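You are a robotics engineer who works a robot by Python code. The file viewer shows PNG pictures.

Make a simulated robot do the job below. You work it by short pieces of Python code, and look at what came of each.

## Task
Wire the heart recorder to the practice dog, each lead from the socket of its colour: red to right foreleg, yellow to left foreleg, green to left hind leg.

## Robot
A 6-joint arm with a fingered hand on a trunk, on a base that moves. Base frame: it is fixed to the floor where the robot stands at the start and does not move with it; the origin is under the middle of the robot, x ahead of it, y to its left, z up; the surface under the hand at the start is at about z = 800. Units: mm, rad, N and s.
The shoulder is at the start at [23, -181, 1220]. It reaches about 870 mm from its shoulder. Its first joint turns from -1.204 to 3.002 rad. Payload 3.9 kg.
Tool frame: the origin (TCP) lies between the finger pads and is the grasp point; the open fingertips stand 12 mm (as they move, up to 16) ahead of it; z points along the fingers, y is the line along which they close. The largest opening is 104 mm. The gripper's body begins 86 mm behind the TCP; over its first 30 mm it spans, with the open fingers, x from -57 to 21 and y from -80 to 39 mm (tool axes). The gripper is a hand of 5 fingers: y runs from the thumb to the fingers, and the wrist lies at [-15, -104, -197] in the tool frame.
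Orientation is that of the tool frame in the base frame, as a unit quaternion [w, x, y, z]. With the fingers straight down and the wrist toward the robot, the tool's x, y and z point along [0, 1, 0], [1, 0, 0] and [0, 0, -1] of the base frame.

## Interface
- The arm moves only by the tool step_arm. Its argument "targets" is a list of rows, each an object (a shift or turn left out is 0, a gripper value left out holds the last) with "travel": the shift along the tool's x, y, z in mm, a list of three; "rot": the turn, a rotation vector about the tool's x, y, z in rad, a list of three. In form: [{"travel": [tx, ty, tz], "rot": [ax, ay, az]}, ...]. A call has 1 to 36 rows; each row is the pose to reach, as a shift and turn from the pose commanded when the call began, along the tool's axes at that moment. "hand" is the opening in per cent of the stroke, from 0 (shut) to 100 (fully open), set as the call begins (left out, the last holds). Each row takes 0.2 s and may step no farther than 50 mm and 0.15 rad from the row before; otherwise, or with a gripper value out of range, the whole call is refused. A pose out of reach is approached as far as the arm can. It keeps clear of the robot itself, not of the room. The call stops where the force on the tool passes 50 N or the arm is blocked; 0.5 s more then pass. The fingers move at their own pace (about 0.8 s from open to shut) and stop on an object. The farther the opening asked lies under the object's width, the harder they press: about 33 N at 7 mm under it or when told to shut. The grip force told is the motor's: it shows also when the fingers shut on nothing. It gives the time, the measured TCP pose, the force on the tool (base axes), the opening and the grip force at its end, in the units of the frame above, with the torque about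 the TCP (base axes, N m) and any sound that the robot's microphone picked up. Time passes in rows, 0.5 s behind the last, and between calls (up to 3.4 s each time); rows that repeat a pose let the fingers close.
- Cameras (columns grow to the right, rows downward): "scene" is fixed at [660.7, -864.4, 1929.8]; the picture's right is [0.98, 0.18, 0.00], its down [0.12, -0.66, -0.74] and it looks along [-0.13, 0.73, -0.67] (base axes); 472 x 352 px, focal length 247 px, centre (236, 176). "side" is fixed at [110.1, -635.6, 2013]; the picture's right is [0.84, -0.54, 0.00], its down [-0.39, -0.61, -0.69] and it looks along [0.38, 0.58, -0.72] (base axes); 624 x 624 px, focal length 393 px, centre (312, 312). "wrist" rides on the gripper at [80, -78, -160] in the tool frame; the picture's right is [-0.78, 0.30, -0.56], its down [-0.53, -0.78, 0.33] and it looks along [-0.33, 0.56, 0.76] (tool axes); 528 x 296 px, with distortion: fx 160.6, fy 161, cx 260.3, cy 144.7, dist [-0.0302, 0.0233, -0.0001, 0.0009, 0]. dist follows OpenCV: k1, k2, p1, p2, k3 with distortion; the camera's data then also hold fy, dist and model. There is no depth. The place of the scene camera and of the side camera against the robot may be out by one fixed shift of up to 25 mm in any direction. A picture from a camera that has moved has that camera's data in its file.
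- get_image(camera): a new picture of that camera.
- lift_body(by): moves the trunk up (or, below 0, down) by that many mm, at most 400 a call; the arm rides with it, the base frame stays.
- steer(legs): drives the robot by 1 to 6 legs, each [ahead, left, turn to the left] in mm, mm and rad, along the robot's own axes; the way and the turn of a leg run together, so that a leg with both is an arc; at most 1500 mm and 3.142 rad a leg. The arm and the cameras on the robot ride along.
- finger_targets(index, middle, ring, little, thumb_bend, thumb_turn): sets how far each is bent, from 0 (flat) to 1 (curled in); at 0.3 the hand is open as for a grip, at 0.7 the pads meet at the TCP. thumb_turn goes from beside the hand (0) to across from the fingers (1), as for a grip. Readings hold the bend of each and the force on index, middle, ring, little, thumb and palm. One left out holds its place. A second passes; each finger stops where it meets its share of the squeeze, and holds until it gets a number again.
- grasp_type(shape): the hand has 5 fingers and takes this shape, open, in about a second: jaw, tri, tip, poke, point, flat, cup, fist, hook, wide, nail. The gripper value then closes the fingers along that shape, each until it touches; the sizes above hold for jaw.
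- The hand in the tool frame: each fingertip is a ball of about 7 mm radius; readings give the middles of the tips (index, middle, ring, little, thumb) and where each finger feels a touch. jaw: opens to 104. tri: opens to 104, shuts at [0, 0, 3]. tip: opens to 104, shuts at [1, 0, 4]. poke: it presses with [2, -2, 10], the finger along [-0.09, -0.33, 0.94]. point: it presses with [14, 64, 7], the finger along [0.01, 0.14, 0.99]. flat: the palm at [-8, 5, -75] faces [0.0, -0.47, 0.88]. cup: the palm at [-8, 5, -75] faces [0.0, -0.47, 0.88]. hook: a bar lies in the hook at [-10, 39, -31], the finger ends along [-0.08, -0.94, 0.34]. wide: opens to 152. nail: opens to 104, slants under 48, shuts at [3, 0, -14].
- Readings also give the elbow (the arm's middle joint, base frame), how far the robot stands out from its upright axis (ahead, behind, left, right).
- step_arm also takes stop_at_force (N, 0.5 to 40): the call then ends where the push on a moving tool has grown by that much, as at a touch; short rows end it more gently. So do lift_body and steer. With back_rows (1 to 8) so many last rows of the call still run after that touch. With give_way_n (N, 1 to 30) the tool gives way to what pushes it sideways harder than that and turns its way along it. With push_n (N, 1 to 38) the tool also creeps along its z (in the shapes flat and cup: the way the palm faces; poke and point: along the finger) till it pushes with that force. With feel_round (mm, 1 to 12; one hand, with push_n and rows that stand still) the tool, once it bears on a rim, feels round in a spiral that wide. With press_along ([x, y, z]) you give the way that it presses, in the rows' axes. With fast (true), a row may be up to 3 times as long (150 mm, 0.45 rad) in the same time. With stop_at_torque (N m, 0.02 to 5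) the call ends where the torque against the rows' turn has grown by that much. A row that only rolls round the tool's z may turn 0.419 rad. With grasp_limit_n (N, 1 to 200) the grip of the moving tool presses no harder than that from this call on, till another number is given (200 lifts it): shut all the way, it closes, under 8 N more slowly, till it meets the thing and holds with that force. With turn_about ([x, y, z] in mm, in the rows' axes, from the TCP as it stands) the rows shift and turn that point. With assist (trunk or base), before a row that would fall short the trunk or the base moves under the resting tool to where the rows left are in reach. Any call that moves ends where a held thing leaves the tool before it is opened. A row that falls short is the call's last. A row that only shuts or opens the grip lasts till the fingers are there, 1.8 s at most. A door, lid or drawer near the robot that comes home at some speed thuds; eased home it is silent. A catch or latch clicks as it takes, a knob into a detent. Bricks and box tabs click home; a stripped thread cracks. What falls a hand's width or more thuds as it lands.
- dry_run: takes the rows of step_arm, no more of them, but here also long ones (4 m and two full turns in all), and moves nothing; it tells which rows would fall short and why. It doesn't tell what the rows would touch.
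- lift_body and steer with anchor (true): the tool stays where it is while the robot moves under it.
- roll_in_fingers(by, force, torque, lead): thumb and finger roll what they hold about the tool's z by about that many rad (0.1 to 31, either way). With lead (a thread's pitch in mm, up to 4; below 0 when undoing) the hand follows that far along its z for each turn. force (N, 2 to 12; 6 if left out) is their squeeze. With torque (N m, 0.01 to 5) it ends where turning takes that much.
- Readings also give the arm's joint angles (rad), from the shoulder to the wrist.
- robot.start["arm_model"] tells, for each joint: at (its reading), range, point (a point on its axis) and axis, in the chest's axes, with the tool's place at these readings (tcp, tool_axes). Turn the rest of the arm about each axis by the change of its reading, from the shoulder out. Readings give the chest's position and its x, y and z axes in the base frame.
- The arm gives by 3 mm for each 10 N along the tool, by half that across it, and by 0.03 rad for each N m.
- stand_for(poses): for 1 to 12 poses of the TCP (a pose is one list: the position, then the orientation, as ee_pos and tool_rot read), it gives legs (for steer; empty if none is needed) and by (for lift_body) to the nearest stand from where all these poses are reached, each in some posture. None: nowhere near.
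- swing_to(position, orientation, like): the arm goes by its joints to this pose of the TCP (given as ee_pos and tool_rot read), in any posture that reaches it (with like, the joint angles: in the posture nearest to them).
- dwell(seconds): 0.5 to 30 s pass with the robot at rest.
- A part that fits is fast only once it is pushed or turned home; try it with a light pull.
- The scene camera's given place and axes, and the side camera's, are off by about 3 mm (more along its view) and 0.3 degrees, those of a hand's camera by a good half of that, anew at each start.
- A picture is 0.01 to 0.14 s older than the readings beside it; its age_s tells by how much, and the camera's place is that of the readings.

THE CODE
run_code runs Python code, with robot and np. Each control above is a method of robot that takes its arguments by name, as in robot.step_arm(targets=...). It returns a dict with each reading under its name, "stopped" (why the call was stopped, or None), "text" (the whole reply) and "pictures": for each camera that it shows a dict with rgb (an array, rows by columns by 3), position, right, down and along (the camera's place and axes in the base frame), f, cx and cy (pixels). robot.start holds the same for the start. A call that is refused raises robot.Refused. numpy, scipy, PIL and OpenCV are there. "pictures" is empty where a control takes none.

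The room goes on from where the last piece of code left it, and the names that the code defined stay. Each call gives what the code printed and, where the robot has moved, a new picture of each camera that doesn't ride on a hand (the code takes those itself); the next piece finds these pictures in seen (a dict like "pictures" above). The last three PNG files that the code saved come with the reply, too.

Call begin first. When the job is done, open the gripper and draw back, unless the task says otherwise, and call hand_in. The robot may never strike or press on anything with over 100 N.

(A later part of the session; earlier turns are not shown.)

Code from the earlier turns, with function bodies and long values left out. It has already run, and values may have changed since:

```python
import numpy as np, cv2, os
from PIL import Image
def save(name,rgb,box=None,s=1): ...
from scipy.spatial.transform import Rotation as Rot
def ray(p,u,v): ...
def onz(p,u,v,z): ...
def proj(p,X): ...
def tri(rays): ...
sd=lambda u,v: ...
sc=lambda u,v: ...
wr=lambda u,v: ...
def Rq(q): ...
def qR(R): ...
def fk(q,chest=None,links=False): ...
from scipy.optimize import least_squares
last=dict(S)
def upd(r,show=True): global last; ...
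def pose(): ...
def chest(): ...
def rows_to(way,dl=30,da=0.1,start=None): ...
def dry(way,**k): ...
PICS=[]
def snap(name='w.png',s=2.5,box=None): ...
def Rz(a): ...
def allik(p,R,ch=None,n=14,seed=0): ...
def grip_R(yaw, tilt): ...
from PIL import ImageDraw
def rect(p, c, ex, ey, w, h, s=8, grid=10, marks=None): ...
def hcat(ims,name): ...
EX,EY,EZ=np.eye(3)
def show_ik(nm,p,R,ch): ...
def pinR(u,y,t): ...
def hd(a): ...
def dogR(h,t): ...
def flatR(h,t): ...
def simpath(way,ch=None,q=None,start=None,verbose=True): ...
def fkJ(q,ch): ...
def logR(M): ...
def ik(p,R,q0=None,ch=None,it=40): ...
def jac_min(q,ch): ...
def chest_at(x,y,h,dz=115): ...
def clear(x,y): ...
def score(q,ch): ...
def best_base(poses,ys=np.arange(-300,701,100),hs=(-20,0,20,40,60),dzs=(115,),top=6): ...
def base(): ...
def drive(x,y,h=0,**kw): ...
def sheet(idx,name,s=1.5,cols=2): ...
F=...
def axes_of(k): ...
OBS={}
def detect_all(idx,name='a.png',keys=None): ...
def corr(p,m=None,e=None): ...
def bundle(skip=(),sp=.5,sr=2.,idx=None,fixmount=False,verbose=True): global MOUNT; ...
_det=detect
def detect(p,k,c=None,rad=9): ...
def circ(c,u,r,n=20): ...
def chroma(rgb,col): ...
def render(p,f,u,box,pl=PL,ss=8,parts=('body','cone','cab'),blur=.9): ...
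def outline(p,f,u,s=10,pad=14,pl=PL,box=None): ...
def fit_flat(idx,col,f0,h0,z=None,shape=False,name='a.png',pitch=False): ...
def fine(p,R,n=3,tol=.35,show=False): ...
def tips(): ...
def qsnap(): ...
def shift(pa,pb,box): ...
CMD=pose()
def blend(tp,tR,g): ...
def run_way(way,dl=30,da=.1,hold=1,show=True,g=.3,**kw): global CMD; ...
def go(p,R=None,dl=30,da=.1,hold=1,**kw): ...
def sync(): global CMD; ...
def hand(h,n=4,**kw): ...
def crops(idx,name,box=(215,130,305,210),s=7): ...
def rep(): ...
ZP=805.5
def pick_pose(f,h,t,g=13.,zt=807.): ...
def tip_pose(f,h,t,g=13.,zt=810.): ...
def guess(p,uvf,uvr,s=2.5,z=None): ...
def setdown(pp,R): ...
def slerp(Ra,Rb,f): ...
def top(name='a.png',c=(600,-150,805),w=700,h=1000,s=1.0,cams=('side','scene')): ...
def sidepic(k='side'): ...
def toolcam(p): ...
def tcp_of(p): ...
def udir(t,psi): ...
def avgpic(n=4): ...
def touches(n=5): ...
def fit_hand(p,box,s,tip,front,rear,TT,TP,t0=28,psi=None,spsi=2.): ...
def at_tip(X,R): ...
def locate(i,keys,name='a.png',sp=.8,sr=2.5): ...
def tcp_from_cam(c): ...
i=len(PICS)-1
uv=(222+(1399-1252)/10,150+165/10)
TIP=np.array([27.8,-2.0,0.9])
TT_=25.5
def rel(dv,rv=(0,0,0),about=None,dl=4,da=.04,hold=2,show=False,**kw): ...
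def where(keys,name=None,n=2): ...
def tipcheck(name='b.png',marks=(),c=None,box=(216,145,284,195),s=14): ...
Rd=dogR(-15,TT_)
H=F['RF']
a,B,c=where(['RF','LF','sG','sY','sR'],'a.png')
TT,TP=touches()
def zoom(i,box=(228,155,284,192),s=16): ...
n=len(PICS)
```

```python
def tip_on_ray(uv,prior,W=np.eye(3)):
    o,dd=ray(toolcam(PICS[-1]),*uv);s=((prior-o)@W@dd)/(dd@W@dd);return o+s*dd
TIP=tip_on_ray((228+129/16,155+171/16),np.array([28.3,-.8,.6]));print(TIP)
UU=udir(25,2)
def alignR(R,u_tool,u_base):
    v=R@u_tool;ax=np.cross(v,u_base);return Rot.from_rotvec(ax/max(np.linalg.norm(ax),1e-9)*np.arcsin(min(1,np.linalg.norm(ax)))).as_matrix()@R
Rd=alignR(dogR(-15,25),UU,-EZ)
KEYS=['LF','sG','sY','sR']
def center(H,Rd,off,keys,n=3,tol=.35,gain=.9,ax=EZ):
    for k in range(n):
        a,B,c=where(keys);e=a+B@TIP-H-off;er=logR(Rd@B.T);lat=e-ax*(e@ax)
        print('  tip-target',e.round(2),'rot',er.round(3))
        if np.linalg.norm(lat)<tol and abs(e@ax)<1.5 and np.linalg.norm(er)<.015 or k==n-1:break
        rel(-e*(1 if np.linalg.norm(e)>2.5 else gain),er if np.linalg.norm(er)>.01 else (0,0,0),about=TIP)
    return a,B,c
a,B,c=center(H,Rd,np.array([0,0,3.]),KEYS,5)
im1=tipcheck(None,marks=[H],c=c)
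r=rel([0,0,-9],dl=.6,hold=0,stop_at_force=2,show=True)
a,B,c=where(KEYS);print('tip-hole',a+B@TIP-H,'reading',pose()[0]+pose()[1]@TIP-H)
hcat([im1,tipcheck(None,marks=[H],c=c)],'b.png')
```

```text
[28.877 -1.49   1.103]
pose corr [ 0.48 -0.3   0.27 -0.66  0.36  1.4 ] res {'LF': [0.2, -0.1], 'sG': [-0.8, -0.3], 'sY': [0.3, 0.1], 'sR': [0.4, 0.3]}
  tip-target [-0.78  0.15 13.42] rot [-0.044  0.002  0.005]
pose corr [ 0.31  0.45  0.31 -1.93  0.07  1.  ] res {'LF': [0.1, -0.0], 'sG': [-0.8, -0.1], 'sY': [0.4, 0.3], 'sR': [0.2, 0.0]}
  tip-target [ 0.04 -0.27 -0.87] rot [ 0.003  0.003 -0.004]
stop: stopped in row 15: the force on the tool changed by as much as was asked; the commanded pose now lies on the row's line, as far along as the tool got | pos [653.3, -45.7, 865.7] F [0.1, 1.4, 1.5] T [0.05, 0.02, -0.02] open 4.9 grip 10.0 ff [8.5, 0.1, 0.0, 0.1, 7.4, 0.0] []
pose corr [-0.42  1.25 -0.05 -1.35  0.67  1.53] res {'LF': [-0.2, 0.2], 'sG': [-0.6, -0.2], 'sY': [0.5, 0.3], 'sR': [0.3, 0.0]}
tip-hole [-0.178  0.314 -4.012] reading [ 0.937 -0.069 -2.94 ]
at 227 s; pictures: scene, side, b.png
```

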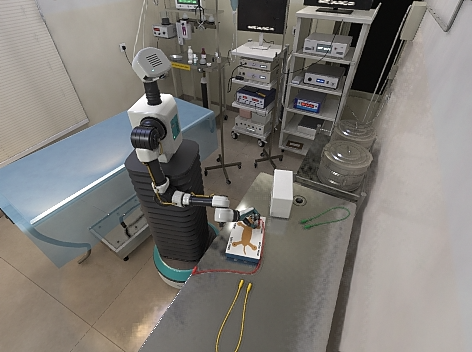

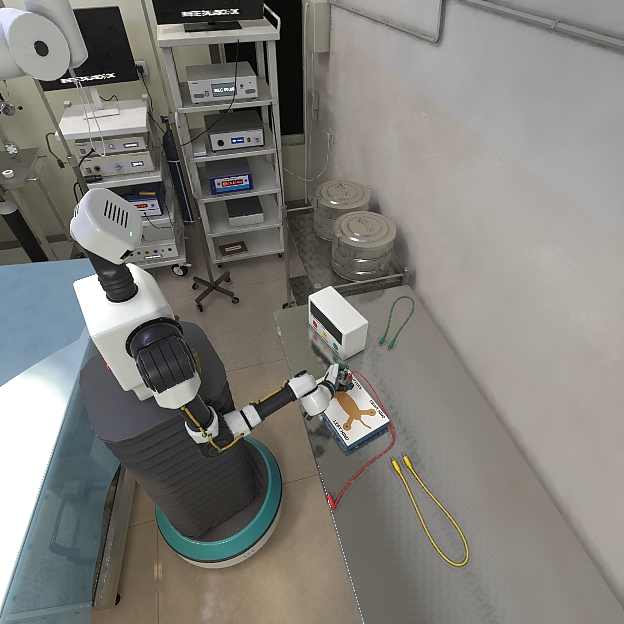

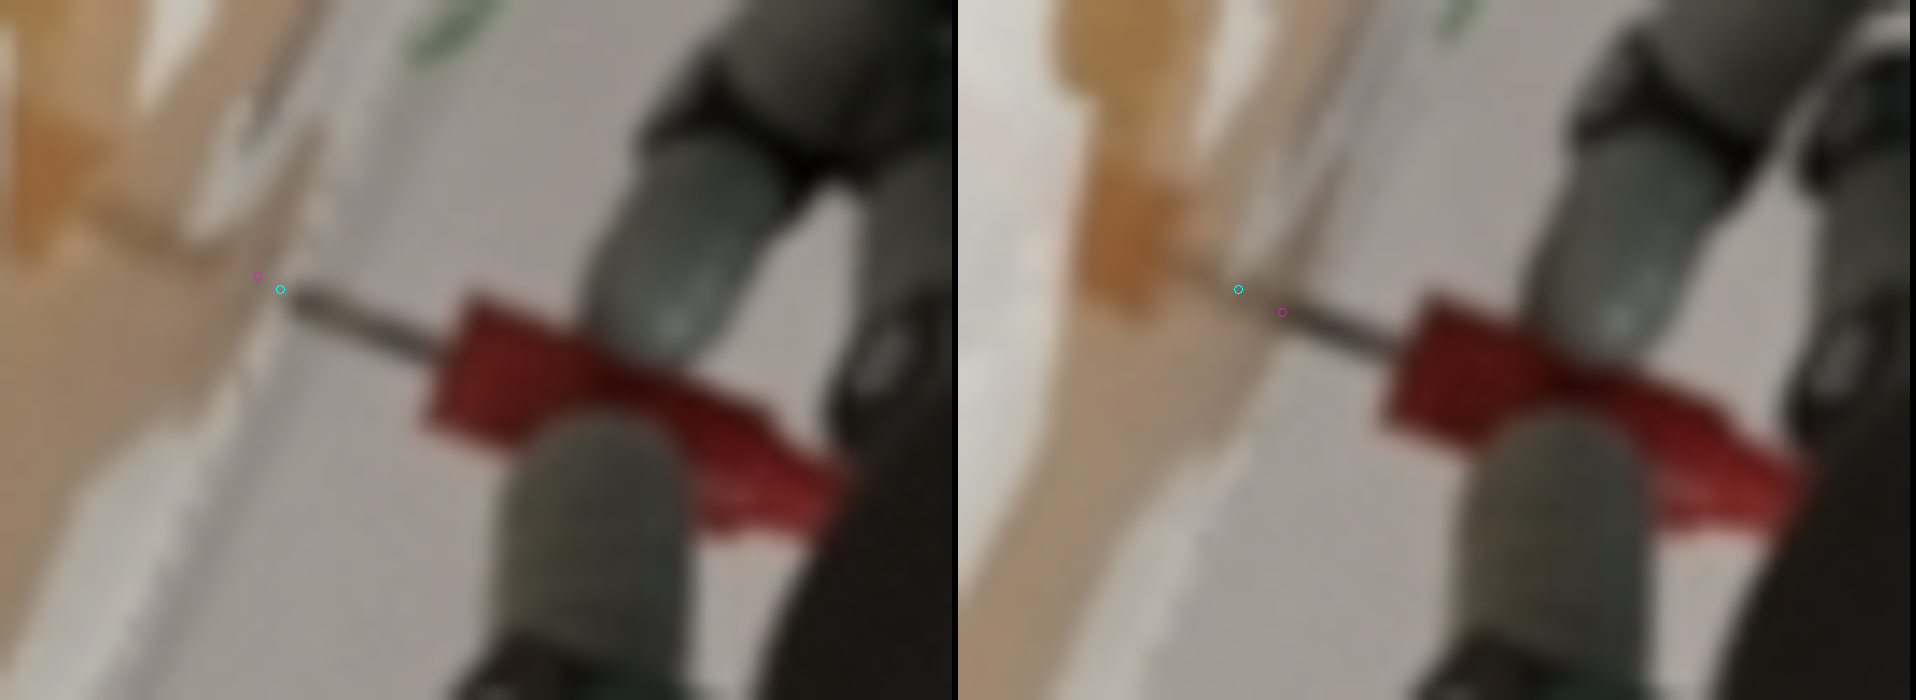

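```python
ims=[]
for k in range(4):
    r=rel([0,0,-2.5],dl=.6,hold=3,stop_at_force=7)
    a,B,c=where(KEYS);print('tip-hole',(a+B@TIP-H).round(1),r['stopped'],r.get('mean force',r['force']),r['finger forces'],r['opening'],[k for k in r if k not in robot.start])
    ims.append(tipcheck(None,marks=[H],c=c,box=(225,150,280,195),s=8))
    if r['stopped'] or r['force'][2]>7:break
hcat(ims,'b.png');print(r['text'])
```

```text
pose corr [ 0.56 -2.12  0.63 -4.03 -0.91  1.06] res {'LF': [0.4, -1.0], 'sG': [-1.3, 1.2], 'sY': [0.2, 0.6], 'sR': [0.4, -0.4]}
tip-hole [-0.2  1.5 -5.7] None [0.19, 0.45, 3.22] [15.0, 0.0, 0.1, 0.0, 14.4, 0.1] 4.7 ['mean force', 'touch', "joints allow a turn about the tool's z of"]
pose corr [  1.27  -9.38   3.88 -13.79  -2.91   0.4 ] res {'LF': [0.9, -1.6], 'sG': [-3.7, 6.0], 'sY': [-0.5, 2.5], 'sR': [1.0, -1.9]}
tip-hole [ 1.   5.9 -6.9] None [-0.07, 0.92, 5.25] [15.7, 0.0, 0.0, 0.0, 14.2, 0.0] 4.6 ['mean force', 'touch', "joints allow a turn about the tool's z of"]
pose corr [-0.06  0.26  0.13 -0.56 -0.36  1.2 ] res {'LF': [0.1, 0.1], 'sG': [-1.3, -0.7], 'sY': [0.6, 0.3], 'sR': [0.3, 0.3]}
tip-hole [-1.5  0.1 -8.4] None [-1.29, 0.94, 5.48] [15.5, 0.0, 0.1, 0.0, 14.9, 0.0] 4.9 ['mean force', 'touch', "joints allow a turn about the tool's z of"]
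pose corr [  1.7   -8.35   2.52 -16.59  -1.8    1.05] res {'LF': [0.9, -1.8], 'sG': [-6.5, 5.6], 'sY': [-0.5, 2.5], 'sR': [1.4, -1.7]}
tip-hole [ -1.5   5.3 -11. ] None [-2.72, 1.09, 9.3] [16.2, 0.1, 0.1, 0.0, 16.7, 0.0] 4.9 ['mean force', 'touch', "joints allow a turn about the tool's z of"]
t: 234.5
ee_pos: [652.0, -45.1, 859.4]
tool_rot: [0.532, 0.097, 0.837, -0.086]
force: [-3.0, -1.4, 7.2]
mean force: [-2.72, 1.09, 9.3]
wrist_torque: [0.0, 0.08, 0.01]
opening: 4.9
grasp_force: 17.5
shape: nail
bend: [0.76, 1.0, 1.0, 1.0, 0.5, 1.0]
finger forces: [16.2, 0.1, 0.1, 0.0, 16.7, 0.0]
fingertips: [[4.4, 6.7, -14.7], [-8.9, -2.1, -58.8], [-24.6, -4.2, -66.4], [-36.8, -5.3, -69.3], [5.1, -12.8, -15.3]]
touch: [[1.4, 3.0, -9.7], -, -, -, [1.8, -7.7, -7.4]]
joint angles: [0.009, 0.054, 0.0, 1.642, 0.785, -0.607, -2.129]
elbow: [150.5, -46.5, 1007.3]
joints allow a turn about the tool's z of: [0.524, -1.047]
trunk travel left (down, up): [-440.0, 17.0]
robot x, y, heading: [110.1, 150.3, 0.005]
stands out: [546.0, 305.0, 284.0, 304.0]
chest position: [78.8, 146.0, 1336.6]
chest axes: [[1.0, -0.0003, -0.0003], [0.0003, 1.0, 0.0021], [0.0003, -0.0021, 1.0]]
at 234 s; pictures: scene, side, b.png
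```

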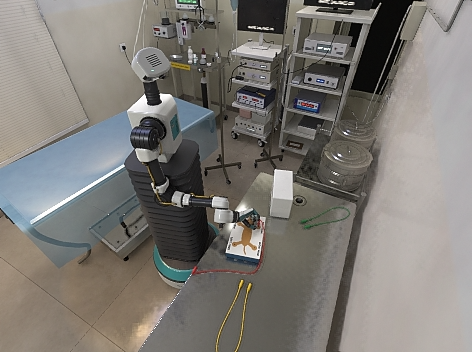

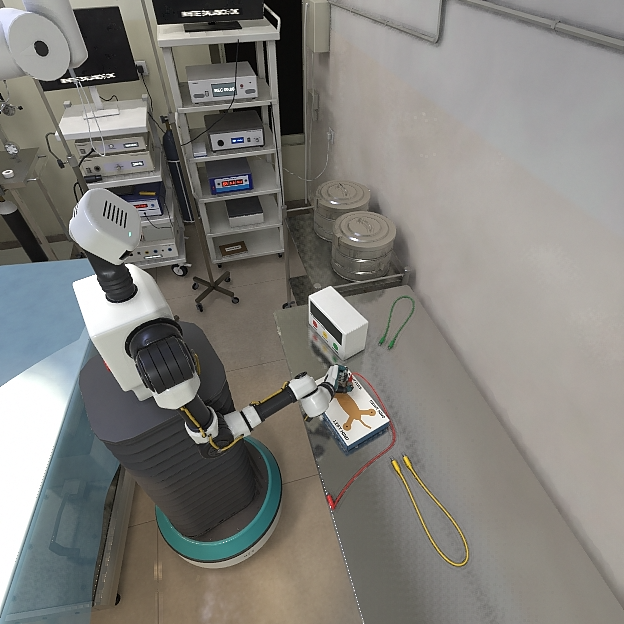

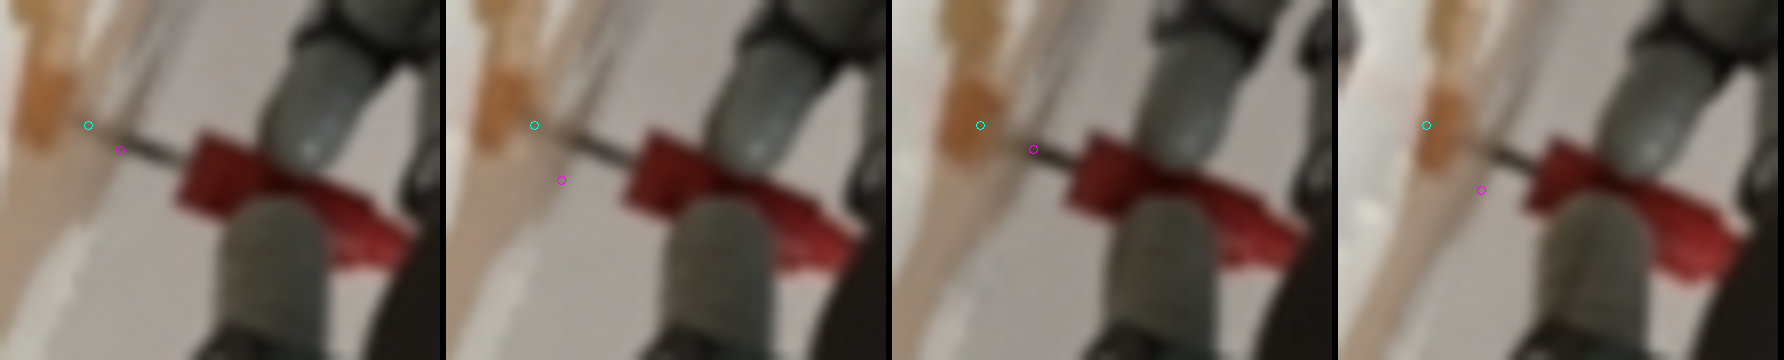

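```python
r=rel([-.5,0,2.2],dl=1,hold=3);print(r['mean force'])
r=hand(24,6);sync()
avgpic(2);im1=zoom(len(PICS)-1,(225,145,290,200),12)
back=-hd(-15)
rel(back*22+[0,0,6],dl=4);rel(back*10+[0,0,25],dl=6)
upd(robot.grasp_type(shape='tip'),False);hand(30,6,grasp_limit_n=14)
Rg=dogR(-15,48)
go(H+[0,0,55]-hd(-15)*30,Rg,dl=8,da=.05);a,B,c=where(['LF','sG','sY','sR']);
save('a.png',PICS[-1]['rgb'],None,2.5);hcat([im1,zoom(len(PICS)-1,(190,130,270,200),10)],'b.png')
```

```text
[-1.56, -0.78, 2.23]
stop: None | pos [650.9, -45.0, 858.9] F [1.1, -0.3, 0.3] T [0.0, 0.04, 0.0] open 26.1 grip 0.0 ff [0.0, 0.0, 0.0, 0.0, 0.0, 0.1] []
stop: None | pos [621.0, -38.1, 890.1] F [0.0, -0.4, 0.6] T [-0.02, -0.01, 0.01] open 31.5 grip 0.0 ff [0.0, 0.0, 0.0, 0.0, 0.0, 0.0] []
stop: None | pos [613.4, -39.0, 897.0] F [-0.2, -0.4, 0.6] T [0.04, 0.02, 0.02] open 31.5 grip 0.1 ff [0.1, 0.1, 0.0, 0.0, 0.0, 0.0] []
pose corr [-0.79 -1.15 -0.03 -0.62 -1.06  1.81] res {'LF': [-0.3, -0.4], 'sG': [-0.2, -0.4], 'sY': [0.2, 0.0], 'sR': [0.1, 0.7]}
at 247 s; pictures: scene, side, a.png, b.png
```

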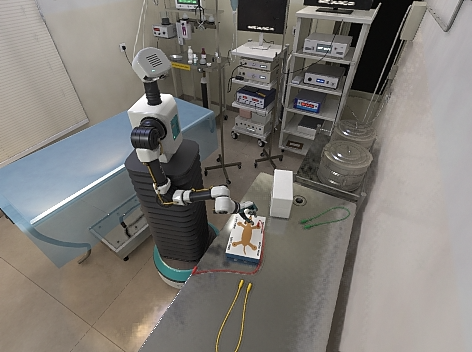

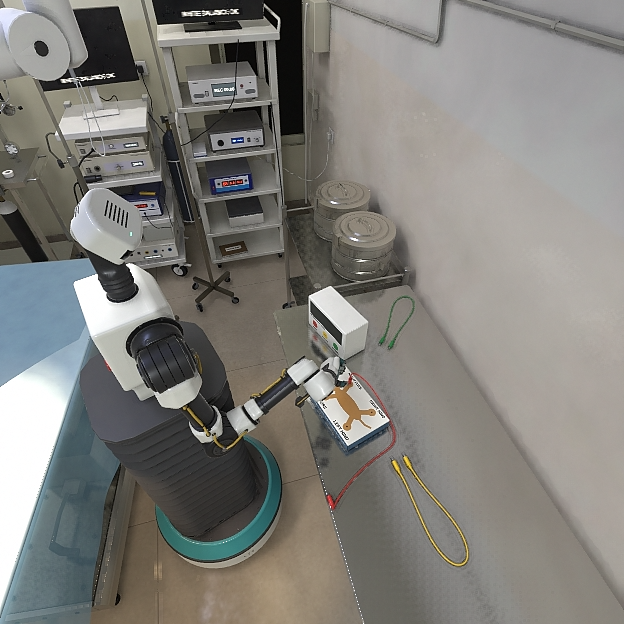

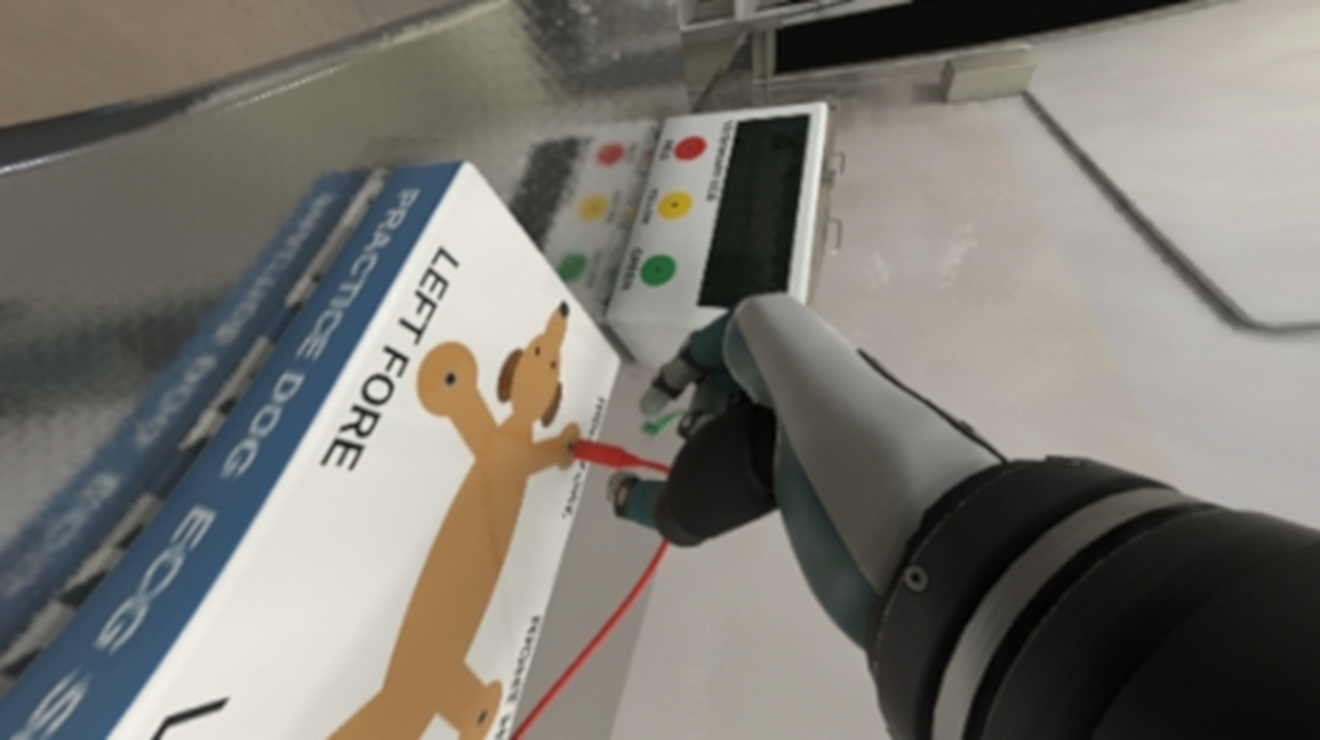

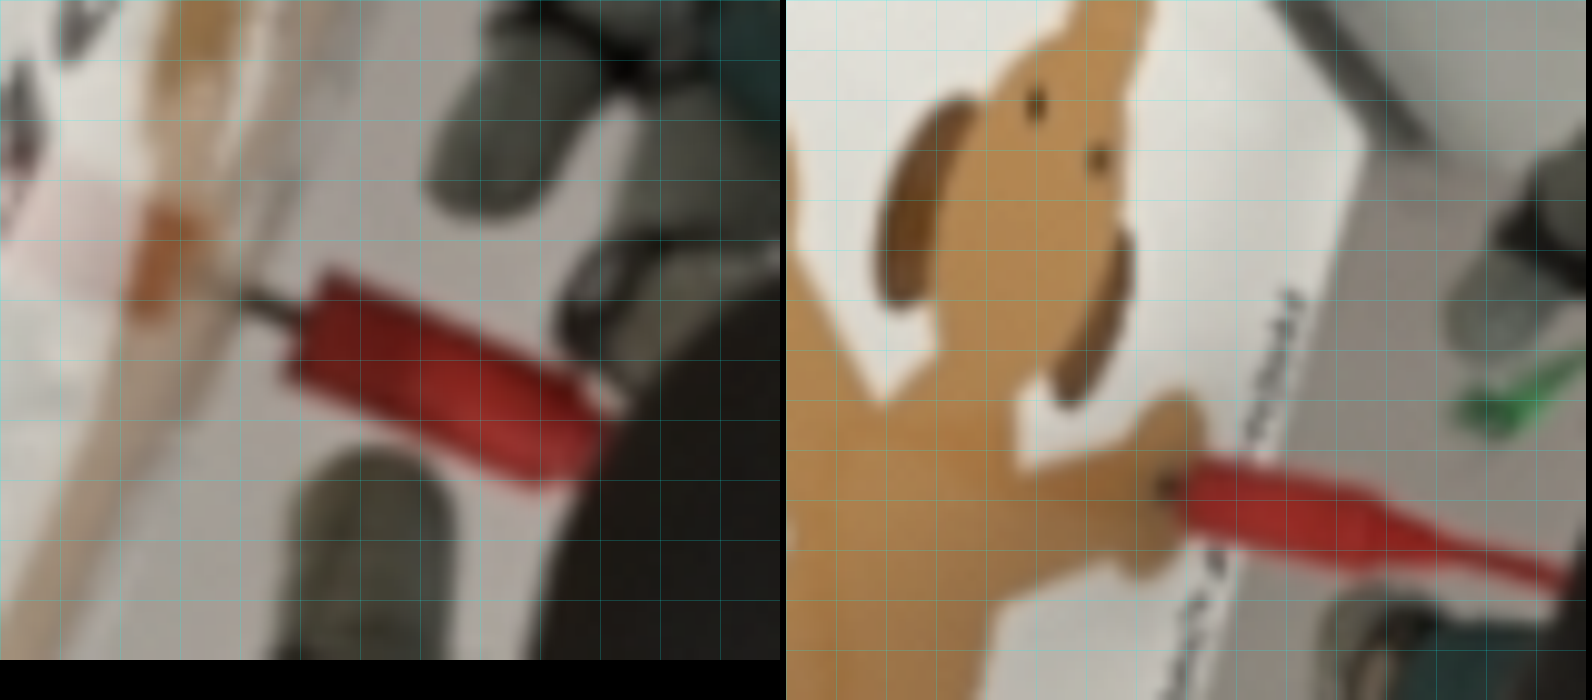

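```python
im0=outline(c,H+[0,0,6],-EZ,10)
GP=np.array([0.5,-1,0.5])
def at(X,R,loc): return np.array(X,float)-R@loc
tgt=H+[0,0,6+17]
go(at(tgt-hd(-15)*22+[0,0,3],Rg,GP),Rg,dl=6)
a,B,c=where(['LF','sG','sY','sR']);e=a+B@GP-(tgt-hd(-15)*22+[0,0,3]);print(e)
r=rel(hd(-15)*22+[0,0,-3]-e,dl=3,stop_at_force=3,show=True)
a,B,c=where(['LF','sG','sY','sR']);print(a+B@GP-tgt,last['fingertips'])
hcat([im0,outline(c,H+[0,0,6],-EZ,10,box=(225,145,300,205))],'b.png')
```

```text
stop: None | pos [620.7, -38.7, 867.6] F [-0.5, 0.3, 1.0] T [0.0, 0.02, 0.01] open 31.5 grip 0.0 ff [0.0, 0.1, 0.1, 0.0, 0.0, 0.0] []
pose corr [ 0.66  0.36  0.23 -1.72  1.65  1.26] res {'LF': [0.1, -0.1], 'sG': [-0.3, 0.5], 'sY': [0.2, -0.1], 'sR': [0.3, -0.0]}
[-0.003 -0.344 -1.875]
stop: None | pos [641.1, -43.1, 867.3] F [-0.1, 0.0, 0.3] T [0.02, 0.03, 0.03] open 31.5 grip 0.0 ff [0.0, 0.1, 0.0, 0.1, 0.0, 0.0] []
pose corr [ 0.12  0.63 -0.25 -0.28  1.46  1.47] res {'LF': [-0.1, 0.1], 'sG': [-0.5, 0.3], 'sY': [0.1, 0.1], 'sR': [0.6, -0.3]}
[-0.145  0.227  0.951] [[0.7, 22.7, 3.5], [-9.4, -3.8, -46.6], [-25.1, -6.9, -55.0], [-35.7, -8.4, -61.8], [0.0, -23.1, 3.0]]
at 251 s; pictures: scene, side, b.png
```

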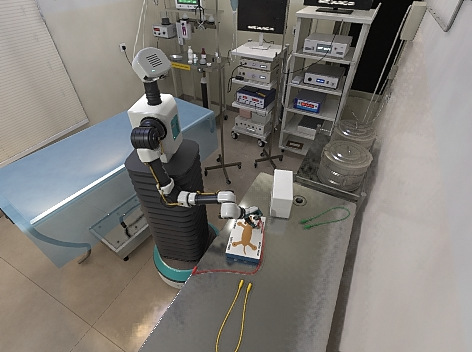

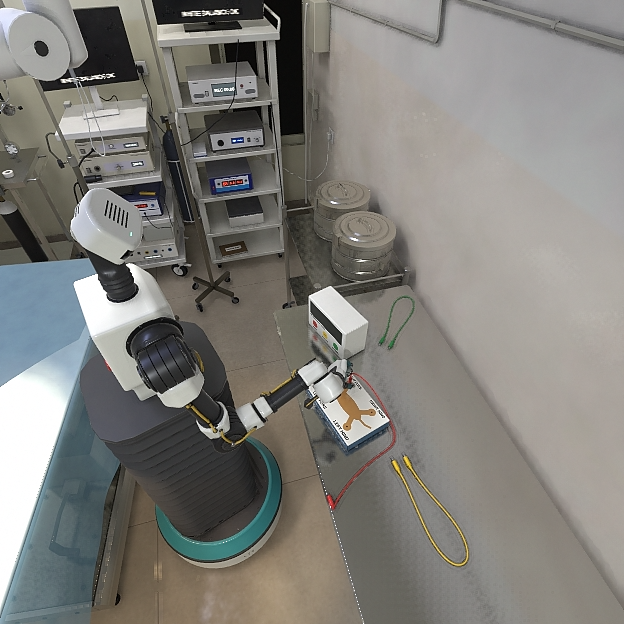

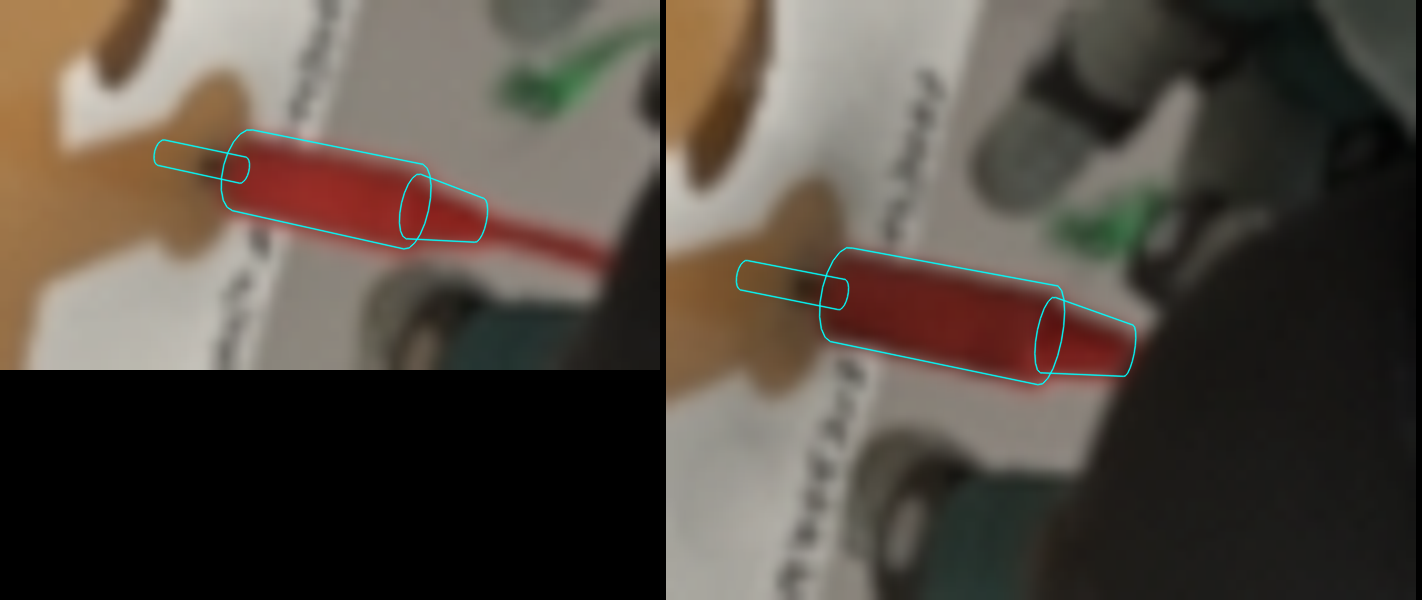

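```python
r=hand(0,9,grasp_limit_n=6);print(r.get('touch'),r['mean force'],r['fingertips'])
r=hand(0,6,grasp_limit_n=25);print(r.get('touch'),r['mean force'],r['fingertips'])
a,B,c=where(['LF','sG','sY','sR']);outline(c,H+[0,0,6],-EZ,12,box=(225,145,300,205)).save('b.png')
```

```text
stop: None | pos [640.9, -43.0, 867.3] F [-0.8, 0.2, -0.5] T [-0.01, 0.01, -0.02] open 7.4 grip 6.2 ff [5.2, 0.1, 0.1, 0.0, 5.7, 0.0] []
[[2.6, 5.2, 3.2], None, None, None, [1.0, -7.0, 3.4]] [-0.07, -0.2, 0.09] [[-0.2, 9.6, 3.8], [-8.1, -2.4, -58.8], [-25.1, -4.9, -64.8], [-36.9, -4.7, -69.9], [0.1, -13.0, 3.6]]
stop: None | pos [641.2, -42.9, 867.5] F [-0.2, -0.1, -0.2] T [0.02, 0.0, -0.03] open 7.5 grip 13.2 ff [10.8, 0.0, 0.0, 0.1, 10.9, 0.0] []
[[2.4, 5.4, 2.7], None, None, None, [0.6, -7.4, 2.1]] [-0.02, -0.17, 0.06] [[1.0, 9.2, 3.9], [-8.1, -2.4, -58.8], [-25.2, -4.0, -65.4], [-36.6, -5.1, -70.6], [-0.1, -12.4, 3.1]]
pose corr [ 0.11  0.71 -0.28 -0.16  1.48  1.39] res {'LF': [-0.1, 0.2], 'sG': [-0.5, 0.2], 'sY': [0.2, 0.1], 'sR': [0.6, -0.3]}
at 256 s; pictures: scene, side, b.png
```

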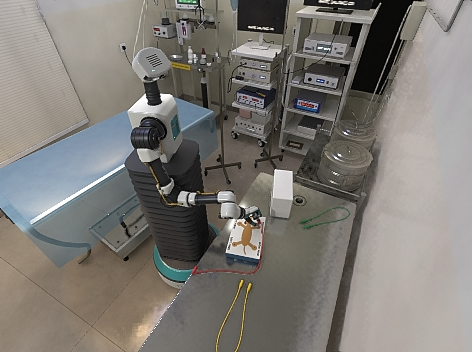

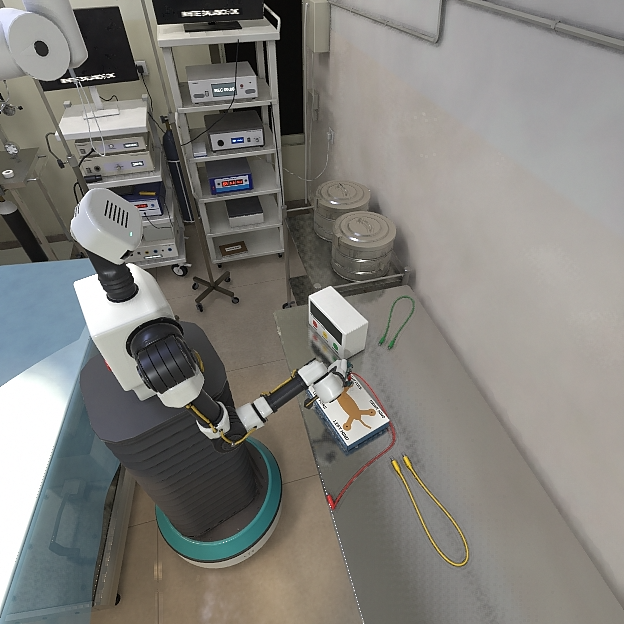

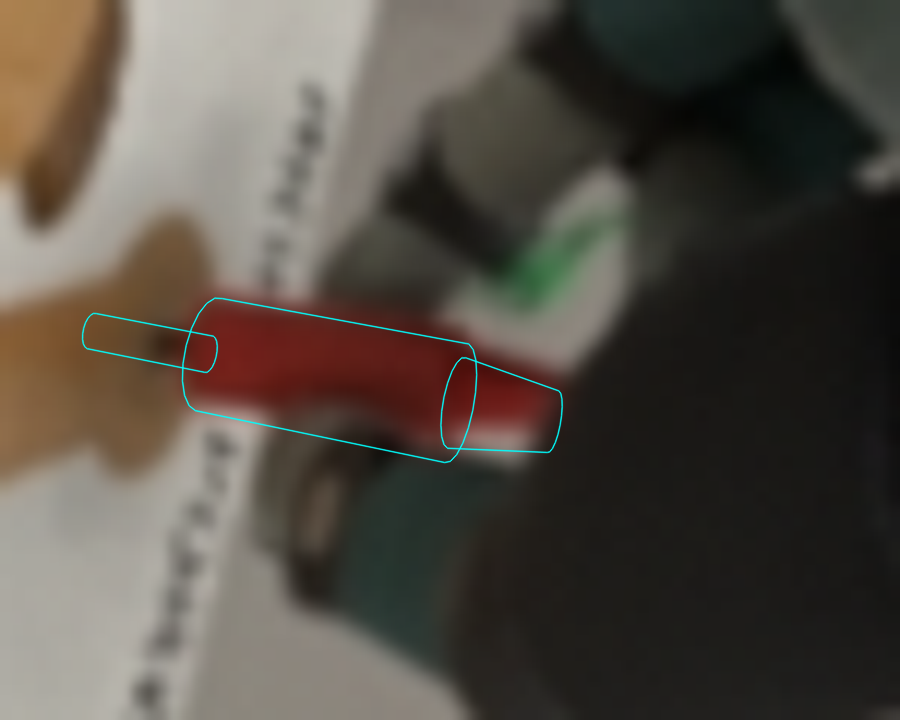

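```python
def extra(r): return [l for l in r['text'].split('\n') if any(w in l.lower() for w in ('sound','click','heard','thud','microphone'))]
ims=[]
for k in range(9):
    Fm=np.array(last.get('mean force',last['force']));lat=np.clip(np.array([Fm[0],Fm[1],0])*.2,-.6,.6)
    r=rel(lat+[0,0,-1.5],dl=.8,hold=4)
    a,B,c=where(['LF','sG','sY','sR']);print('grip pt',(a+B@GP-H).round(1),r['stopped'],r.get('mean force'),r['finger forces'][::4],r['opening'],r.get('touch'),extra(r))
    ims.append(outline(c,H,-EZ,7,box=(228,155,285,195)))
    if r['stopped'] or r['mean force'][2]>15:break
hcat(ims[-4:],'b.png')
```

```text
pose corr [-0.76 -0.   -0.34 -0.73 -0.26  1.59] res {'LF': [-0.3, -0.2], 'sG': [-0.5, 0.2], 'sY': [0.2, 0.2], 'sR': [0.4, -0.1]}
grip pt [-0.4 -0.  21.3] None [-1.63, 0.41, 0.05] [23.7, 25.0] 5.5 [[1.0, 5.6, 3.0], None, None, None, [-1.9, -6.7, 1.9]] []
pose corr [-1.27  0.08 -0.67  0.34 -0.71  0.43] res {'LF': [-0.3, -0.0], 'sG': [-0.2, 0.2], 'sY': [0.2, 0.1], 'sR': [0.1, -0.3]}
grip pt [ 0.3  0.1 20.9] None [-0.76, -1.07, 2.86] [23.6, 26.1] 6.2 [[1.5, 5.4, 2.7], None, None, None, [-1.1, -6.9, 2.2]] []
pose corr [-1.07 -0.23 -0.52  0.35 -0.68  1.13] res {'LF': [-0.3, -0.2], 'sG': [-0.5, 0.4], 'sY': [0.2, -0.0], 'sR': [0.4, -0.2]}
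grip pt [ 0.4 -2.  21.3] None [0.39, -2.71, 5.37] [20.8, 25.2] 6.6 [[2.1, 5.4, 3.1], None, None, None, [3.2, -6.1, 0.6]] []
pose corr [-1.14 -0.46 -0.48 -1.15 -0.37  1.97] res {'LF': [-0.4, -0.4], 'sG': [-0.2, 0.5], 'sY': [0.2, 0.1], 'sR': [0.2, -0.1]}
grip pt [ 0.9 -1.8 20.5] None [0.73, -3.15, 6.77] [21.4, 25.1] 6.6 [[2.2, 4.8, 2.9], None, None, None, [2.9, -6.4, 1.4]] []
pose corr [ 0.22  1.08  0.22 -1.6   0.5   0.67] res {'LF': [0.1, 0.1], 'sG': [-0.6, 0.3], 'sY': [0.2, 0.0], 'sR': [0.3, -0.1]}
grip pt [ 0.9 -2.3 20. ] None [-0.07, -1.9, 7.49] [22.3, 24.8] 6.6 [[2.0, 4.4, 3.2], None, None, None, [2.6, -6.0, 0.8]] []
pose corr [-0.15 -0.04 -0.04 -0.9   0.18  1.25] res {'LF': [-0.1, -0.2], 'sG': [-0.4, 0.3], 'sY': [0.3, 0.1], 'sR': [0.2, -0.0]}
grip pt [ 1.4 -2.1 18.9] None [-0.04, -1.27, 8.63] [23.1, 24.2] 6.4 [[1.9, 5.8, 3.3], None, None, None, [1.4, -5.8, 0.8]] []
pose corr [0.21 0.26 0.02 0.38 0.47 0.35] res {'LF': [0.1, 0.1], 'sG': [-0.5, 0.1], 'sY': [0.2, -0.0], 'sR': [0.2, -0.1]}
grip pt [ 0.8 -2.4 18.7] None [0.21, -0.79, 9.86] [23.4, 24.0] 6.4 [[1.8, 5.9, 2.2], None, None, None, [0.9, -5.9, 1.4]] []
pose corr [-0.71  0.55 -0.13 -0.53 -0.99  0.21] res {'LF': [-0.1, 0.1], 'sG': [-0.7, 0.2], 'sY': [0.3, 0.1], 'sR': [0.2, -0.2]}
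grip pt [ 1.3 -2.4 15.6] None [0.57, -0.28, 7.66] [23.0, 23.6] 6.4 [[2.5, 6.2, 2.6], None, None, None, [1.9, -5.5, 1.9]] ['heard: snap']
pose corr [-0.16  0.18  0.01 -0.2  -0.32  0.32] res {'LF': [0.0, 0.0], 'sG': [-0.5, 0.2], 'sY': [0.2, 0.0], 'sR': [0.1, -0.1]}
grip pt [ 1.3 -2.4 14.5] None [0.45, -0.42, 8.7] [22.7, 22.4] 6.4 [[2.6, 6.0, 3.1], None, None, None, [1.9, -6.5, 0.8]] []
at 268 s; pictures: scene, side, b.png
```

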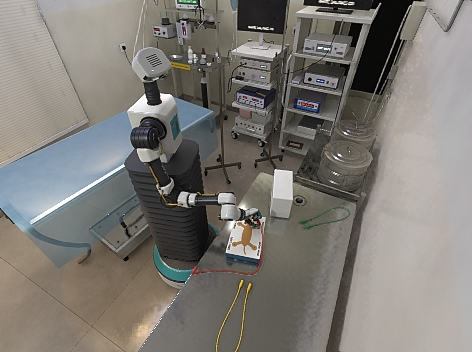

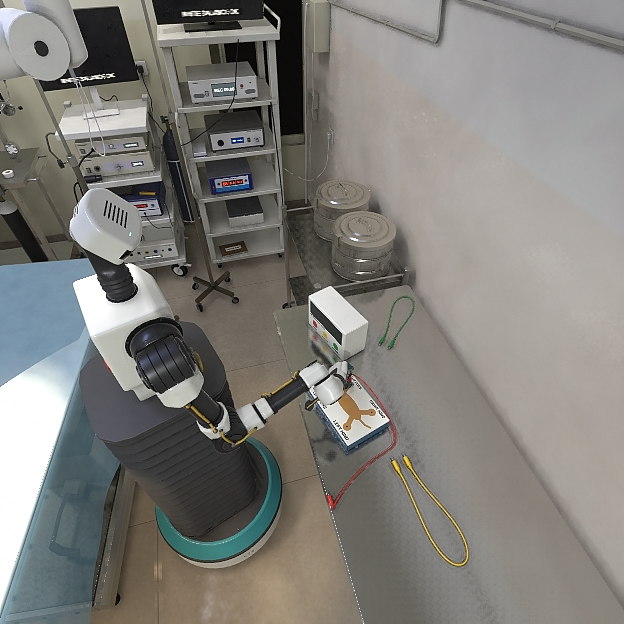

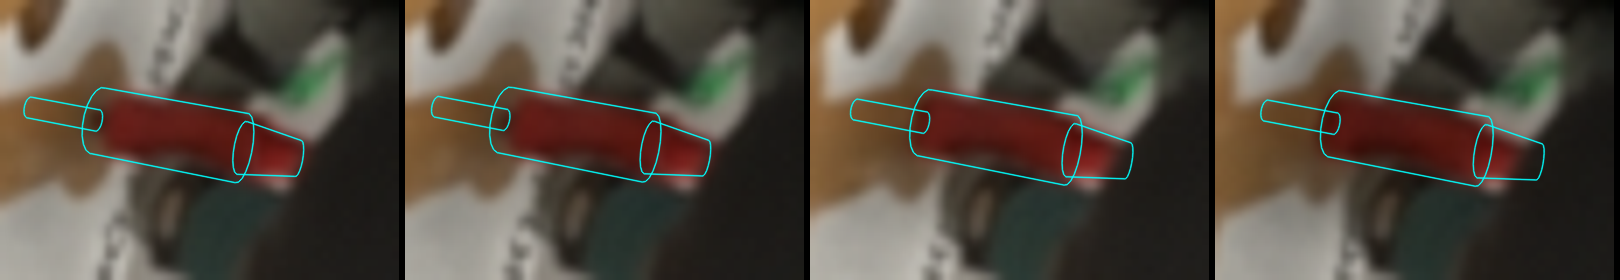

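```python
ims=[]
for k in range(3):
    r=rel([0,0,-1.2],dl=.6,hold=4)
    a,B,c=where(['LF','sG','sY','sR']);print('grip pt',(a+B@GP-H).round(1),r['stopped'],r.get('mean force'),r['finger forces'][::4],r['opening'],extra(r))
    if r['stopped'] or r['mean force'][2]>13:break
ims.append(outline(c,H,-EZ,9,box=(228,150,290,200)))
r=rel([0,0,4],dl=1,hold=3);print(r['mean force'])
hand(30,6);sync()
a,B,c=where(['LF','sG','sY','sR']);ims.append(outline(c,H,-EZ,9,box=(228,150,290,200)))
rel(-hd(-15)*28+[0,0,8],dl=5)
a,B,c=where(['LF','sG','sY','sR']);ims.append(outline(c,H,-EZ,9))
hcat(ims,'b.png')
```

```text
pose corr [-0.16  0.18  0.01 -0.31 -0.35  0.18] res {'LF': [0.0, 0.0], 'sG': [-0.4, 0.1], 'sY': [0.3, 0.1], 'sR': [0.0, -0.1]}
grip pt [ 1.4 -2.  14.2] None [0.14, -0.42, 9.81] [22.3, 22.7] 6.4 []
pose corr [ 0.08 -0.   -0.11 -0.6   0.97  1.37] res {'LF': [-0.1, -0.1], 'sG': [-0.3, 0.3], 'sY': [0.4, 0.1], 'sR': [0.1, -0.1]}
grip pt [ 2.  -1.6 13.6] None [-0.41, -0.8, 11.95] [21.9, 22.7] 6.4 []
pose corr [-0.27  0.75  0.21 -1.09 -1.07 -0.11] res {'LF': [0.1, 0.1], 'sG': [-0.7, 0.2], 'sY': [0.3, 0.1], 'sR': [0.1, -0.1]}
grip pt [ 1.3 -2.1 13.9] None [-0.36, -0.5, 12.8] [21.5, 22.2] 6.4 []
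[0.24, -0.29, 7.17]
stop: None | pos [643.8, -44.9, 858.5] F [-1.1, 0.4, -0.4] T [-0.01, -0.01, 0.02] open 33.3 grip 0.1 ff [0.1, 0.0, 0.1, 0.1, 0.1, 0.0] []
pose corr [ 0.05 -0.45  0.52 -0.37 -1.33 -0.02] res {'LF': [0.3, -0.2], 'sG': [-0.6, 0.1], 'sY': [0.1, 0.0], 'sR': [0.0, 0.0]}
pose corr [-0.61  0.66 -0.51 -0.76  0.51  1.47] res {'LF': [-0.4, 0.2], 'sG': [-0.6, 0.1], 'sY': [0.9, -0.1], 'sR': [0.2, 0.0]}
at 279 s; pictures: scene, side, b.png
```

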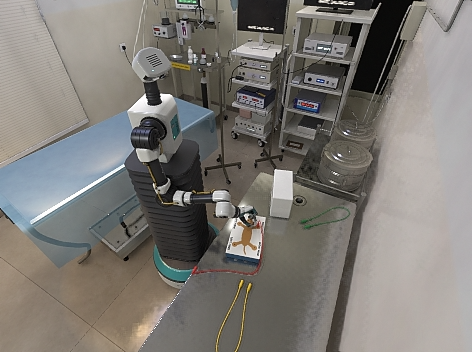

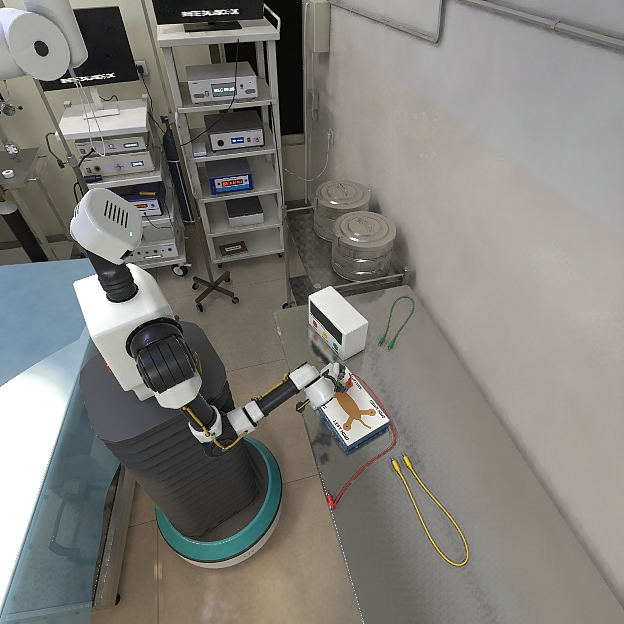

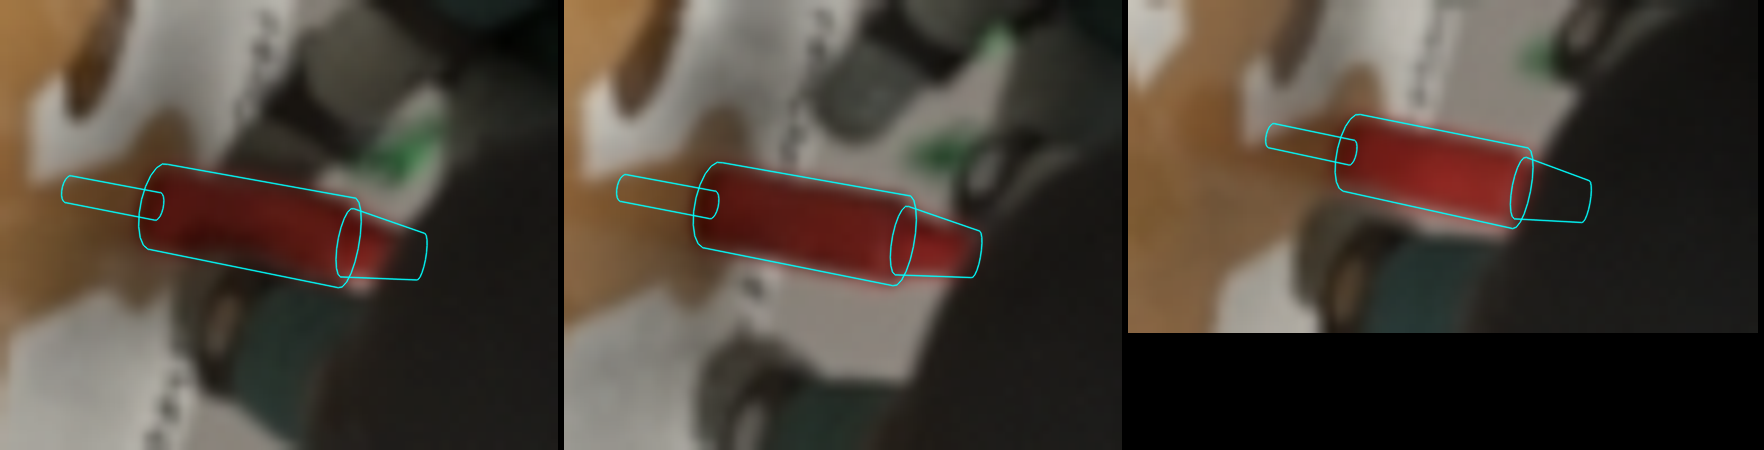

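```python
rel([-20,0,60],dl=12)
way=[([520,-150,960],slerp(CMD[1],flatR(80,25),.5)),([440,-320,900],flatR(80,25)),([425,-325,850],flatR(80,25))];simpath(way+[([372,-320,795],flatR(80,25))])
for p_,R_ in way: go(p_,R_)
upd(robot.grasp_type(shape='nail'),False);hand(26,6,grasp_limit_n=5)
avgpic(2);save('a.png',PICS[-1]['rgb'],None,2.5)
rect(corr(PICS[-1]),[385,-325,ZP],EX,EY,120,120,7).save('b.png')
```

```text
[ 520. -150.  960.] q [-0.3   0.78  2.18  0.74 -0.82 -0.18] smin 0.23 err 0.000 elbow [  77. -265. 1105.] q2min 0.15
[ 440. -320.  900.] q [-0.82  1.31  1.51 -0.28  0.29  2.  ] smin 0.00 err 0.003 elbow [  78. -352. 1258.] q2min 0.92
[ 425. -325.  850.] q [-0.55  1.03  1.27 -0.82  0.51  2.25] smin 0.12 err 0.000 elbow [  56. -316. 1178.] q2min 1.03
[ 372. -320.  795.] q [-0.58  0.89  1.19 -0.73  0.52  2.  ] smin 0.19 err 0.000 elbow [  29. -290. 1148.] q2min 0.89
stop: None | pos [518.0, -150.9, 956.6] F [0.1, 1.0, 0.1] T [-0.01, 0.03, -0.01] open 33.3 grip 0.0 ff [0.0, 0.1, 0.1, 0.0, 0.0, 0.1] []
stop: None | pos [453.8, -288.3, 906.9] F [-0.1, -0.5, 0.4] T [-0.06, 0.01, -0.01] open 33.3 grip 0.1 ff [0.0, 0.0, 0.1, 0.0, 0.0, 0.0] []
stop: None | pos [423.1, -327.7, 850.9] F [-0.4, 0.2, 0.7] T [-0.03, 0.0, 0.01] open 33.3 grip 0.1 ff [0.0, 0.0, 0.1, 0.0, 0.0, 0.0] []
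stop: None | pos [423.5, -327.5, 851.2] F [-0.6, 0.1, -0.2] T [0.0, -0.01, -0.01] open 27.9 grip 0.0 ff [0.0, 0.0, 0.0, 0.0, 0.1, 0.0] []
at 290 s; pictures: scene, side, a.png, b.png
```

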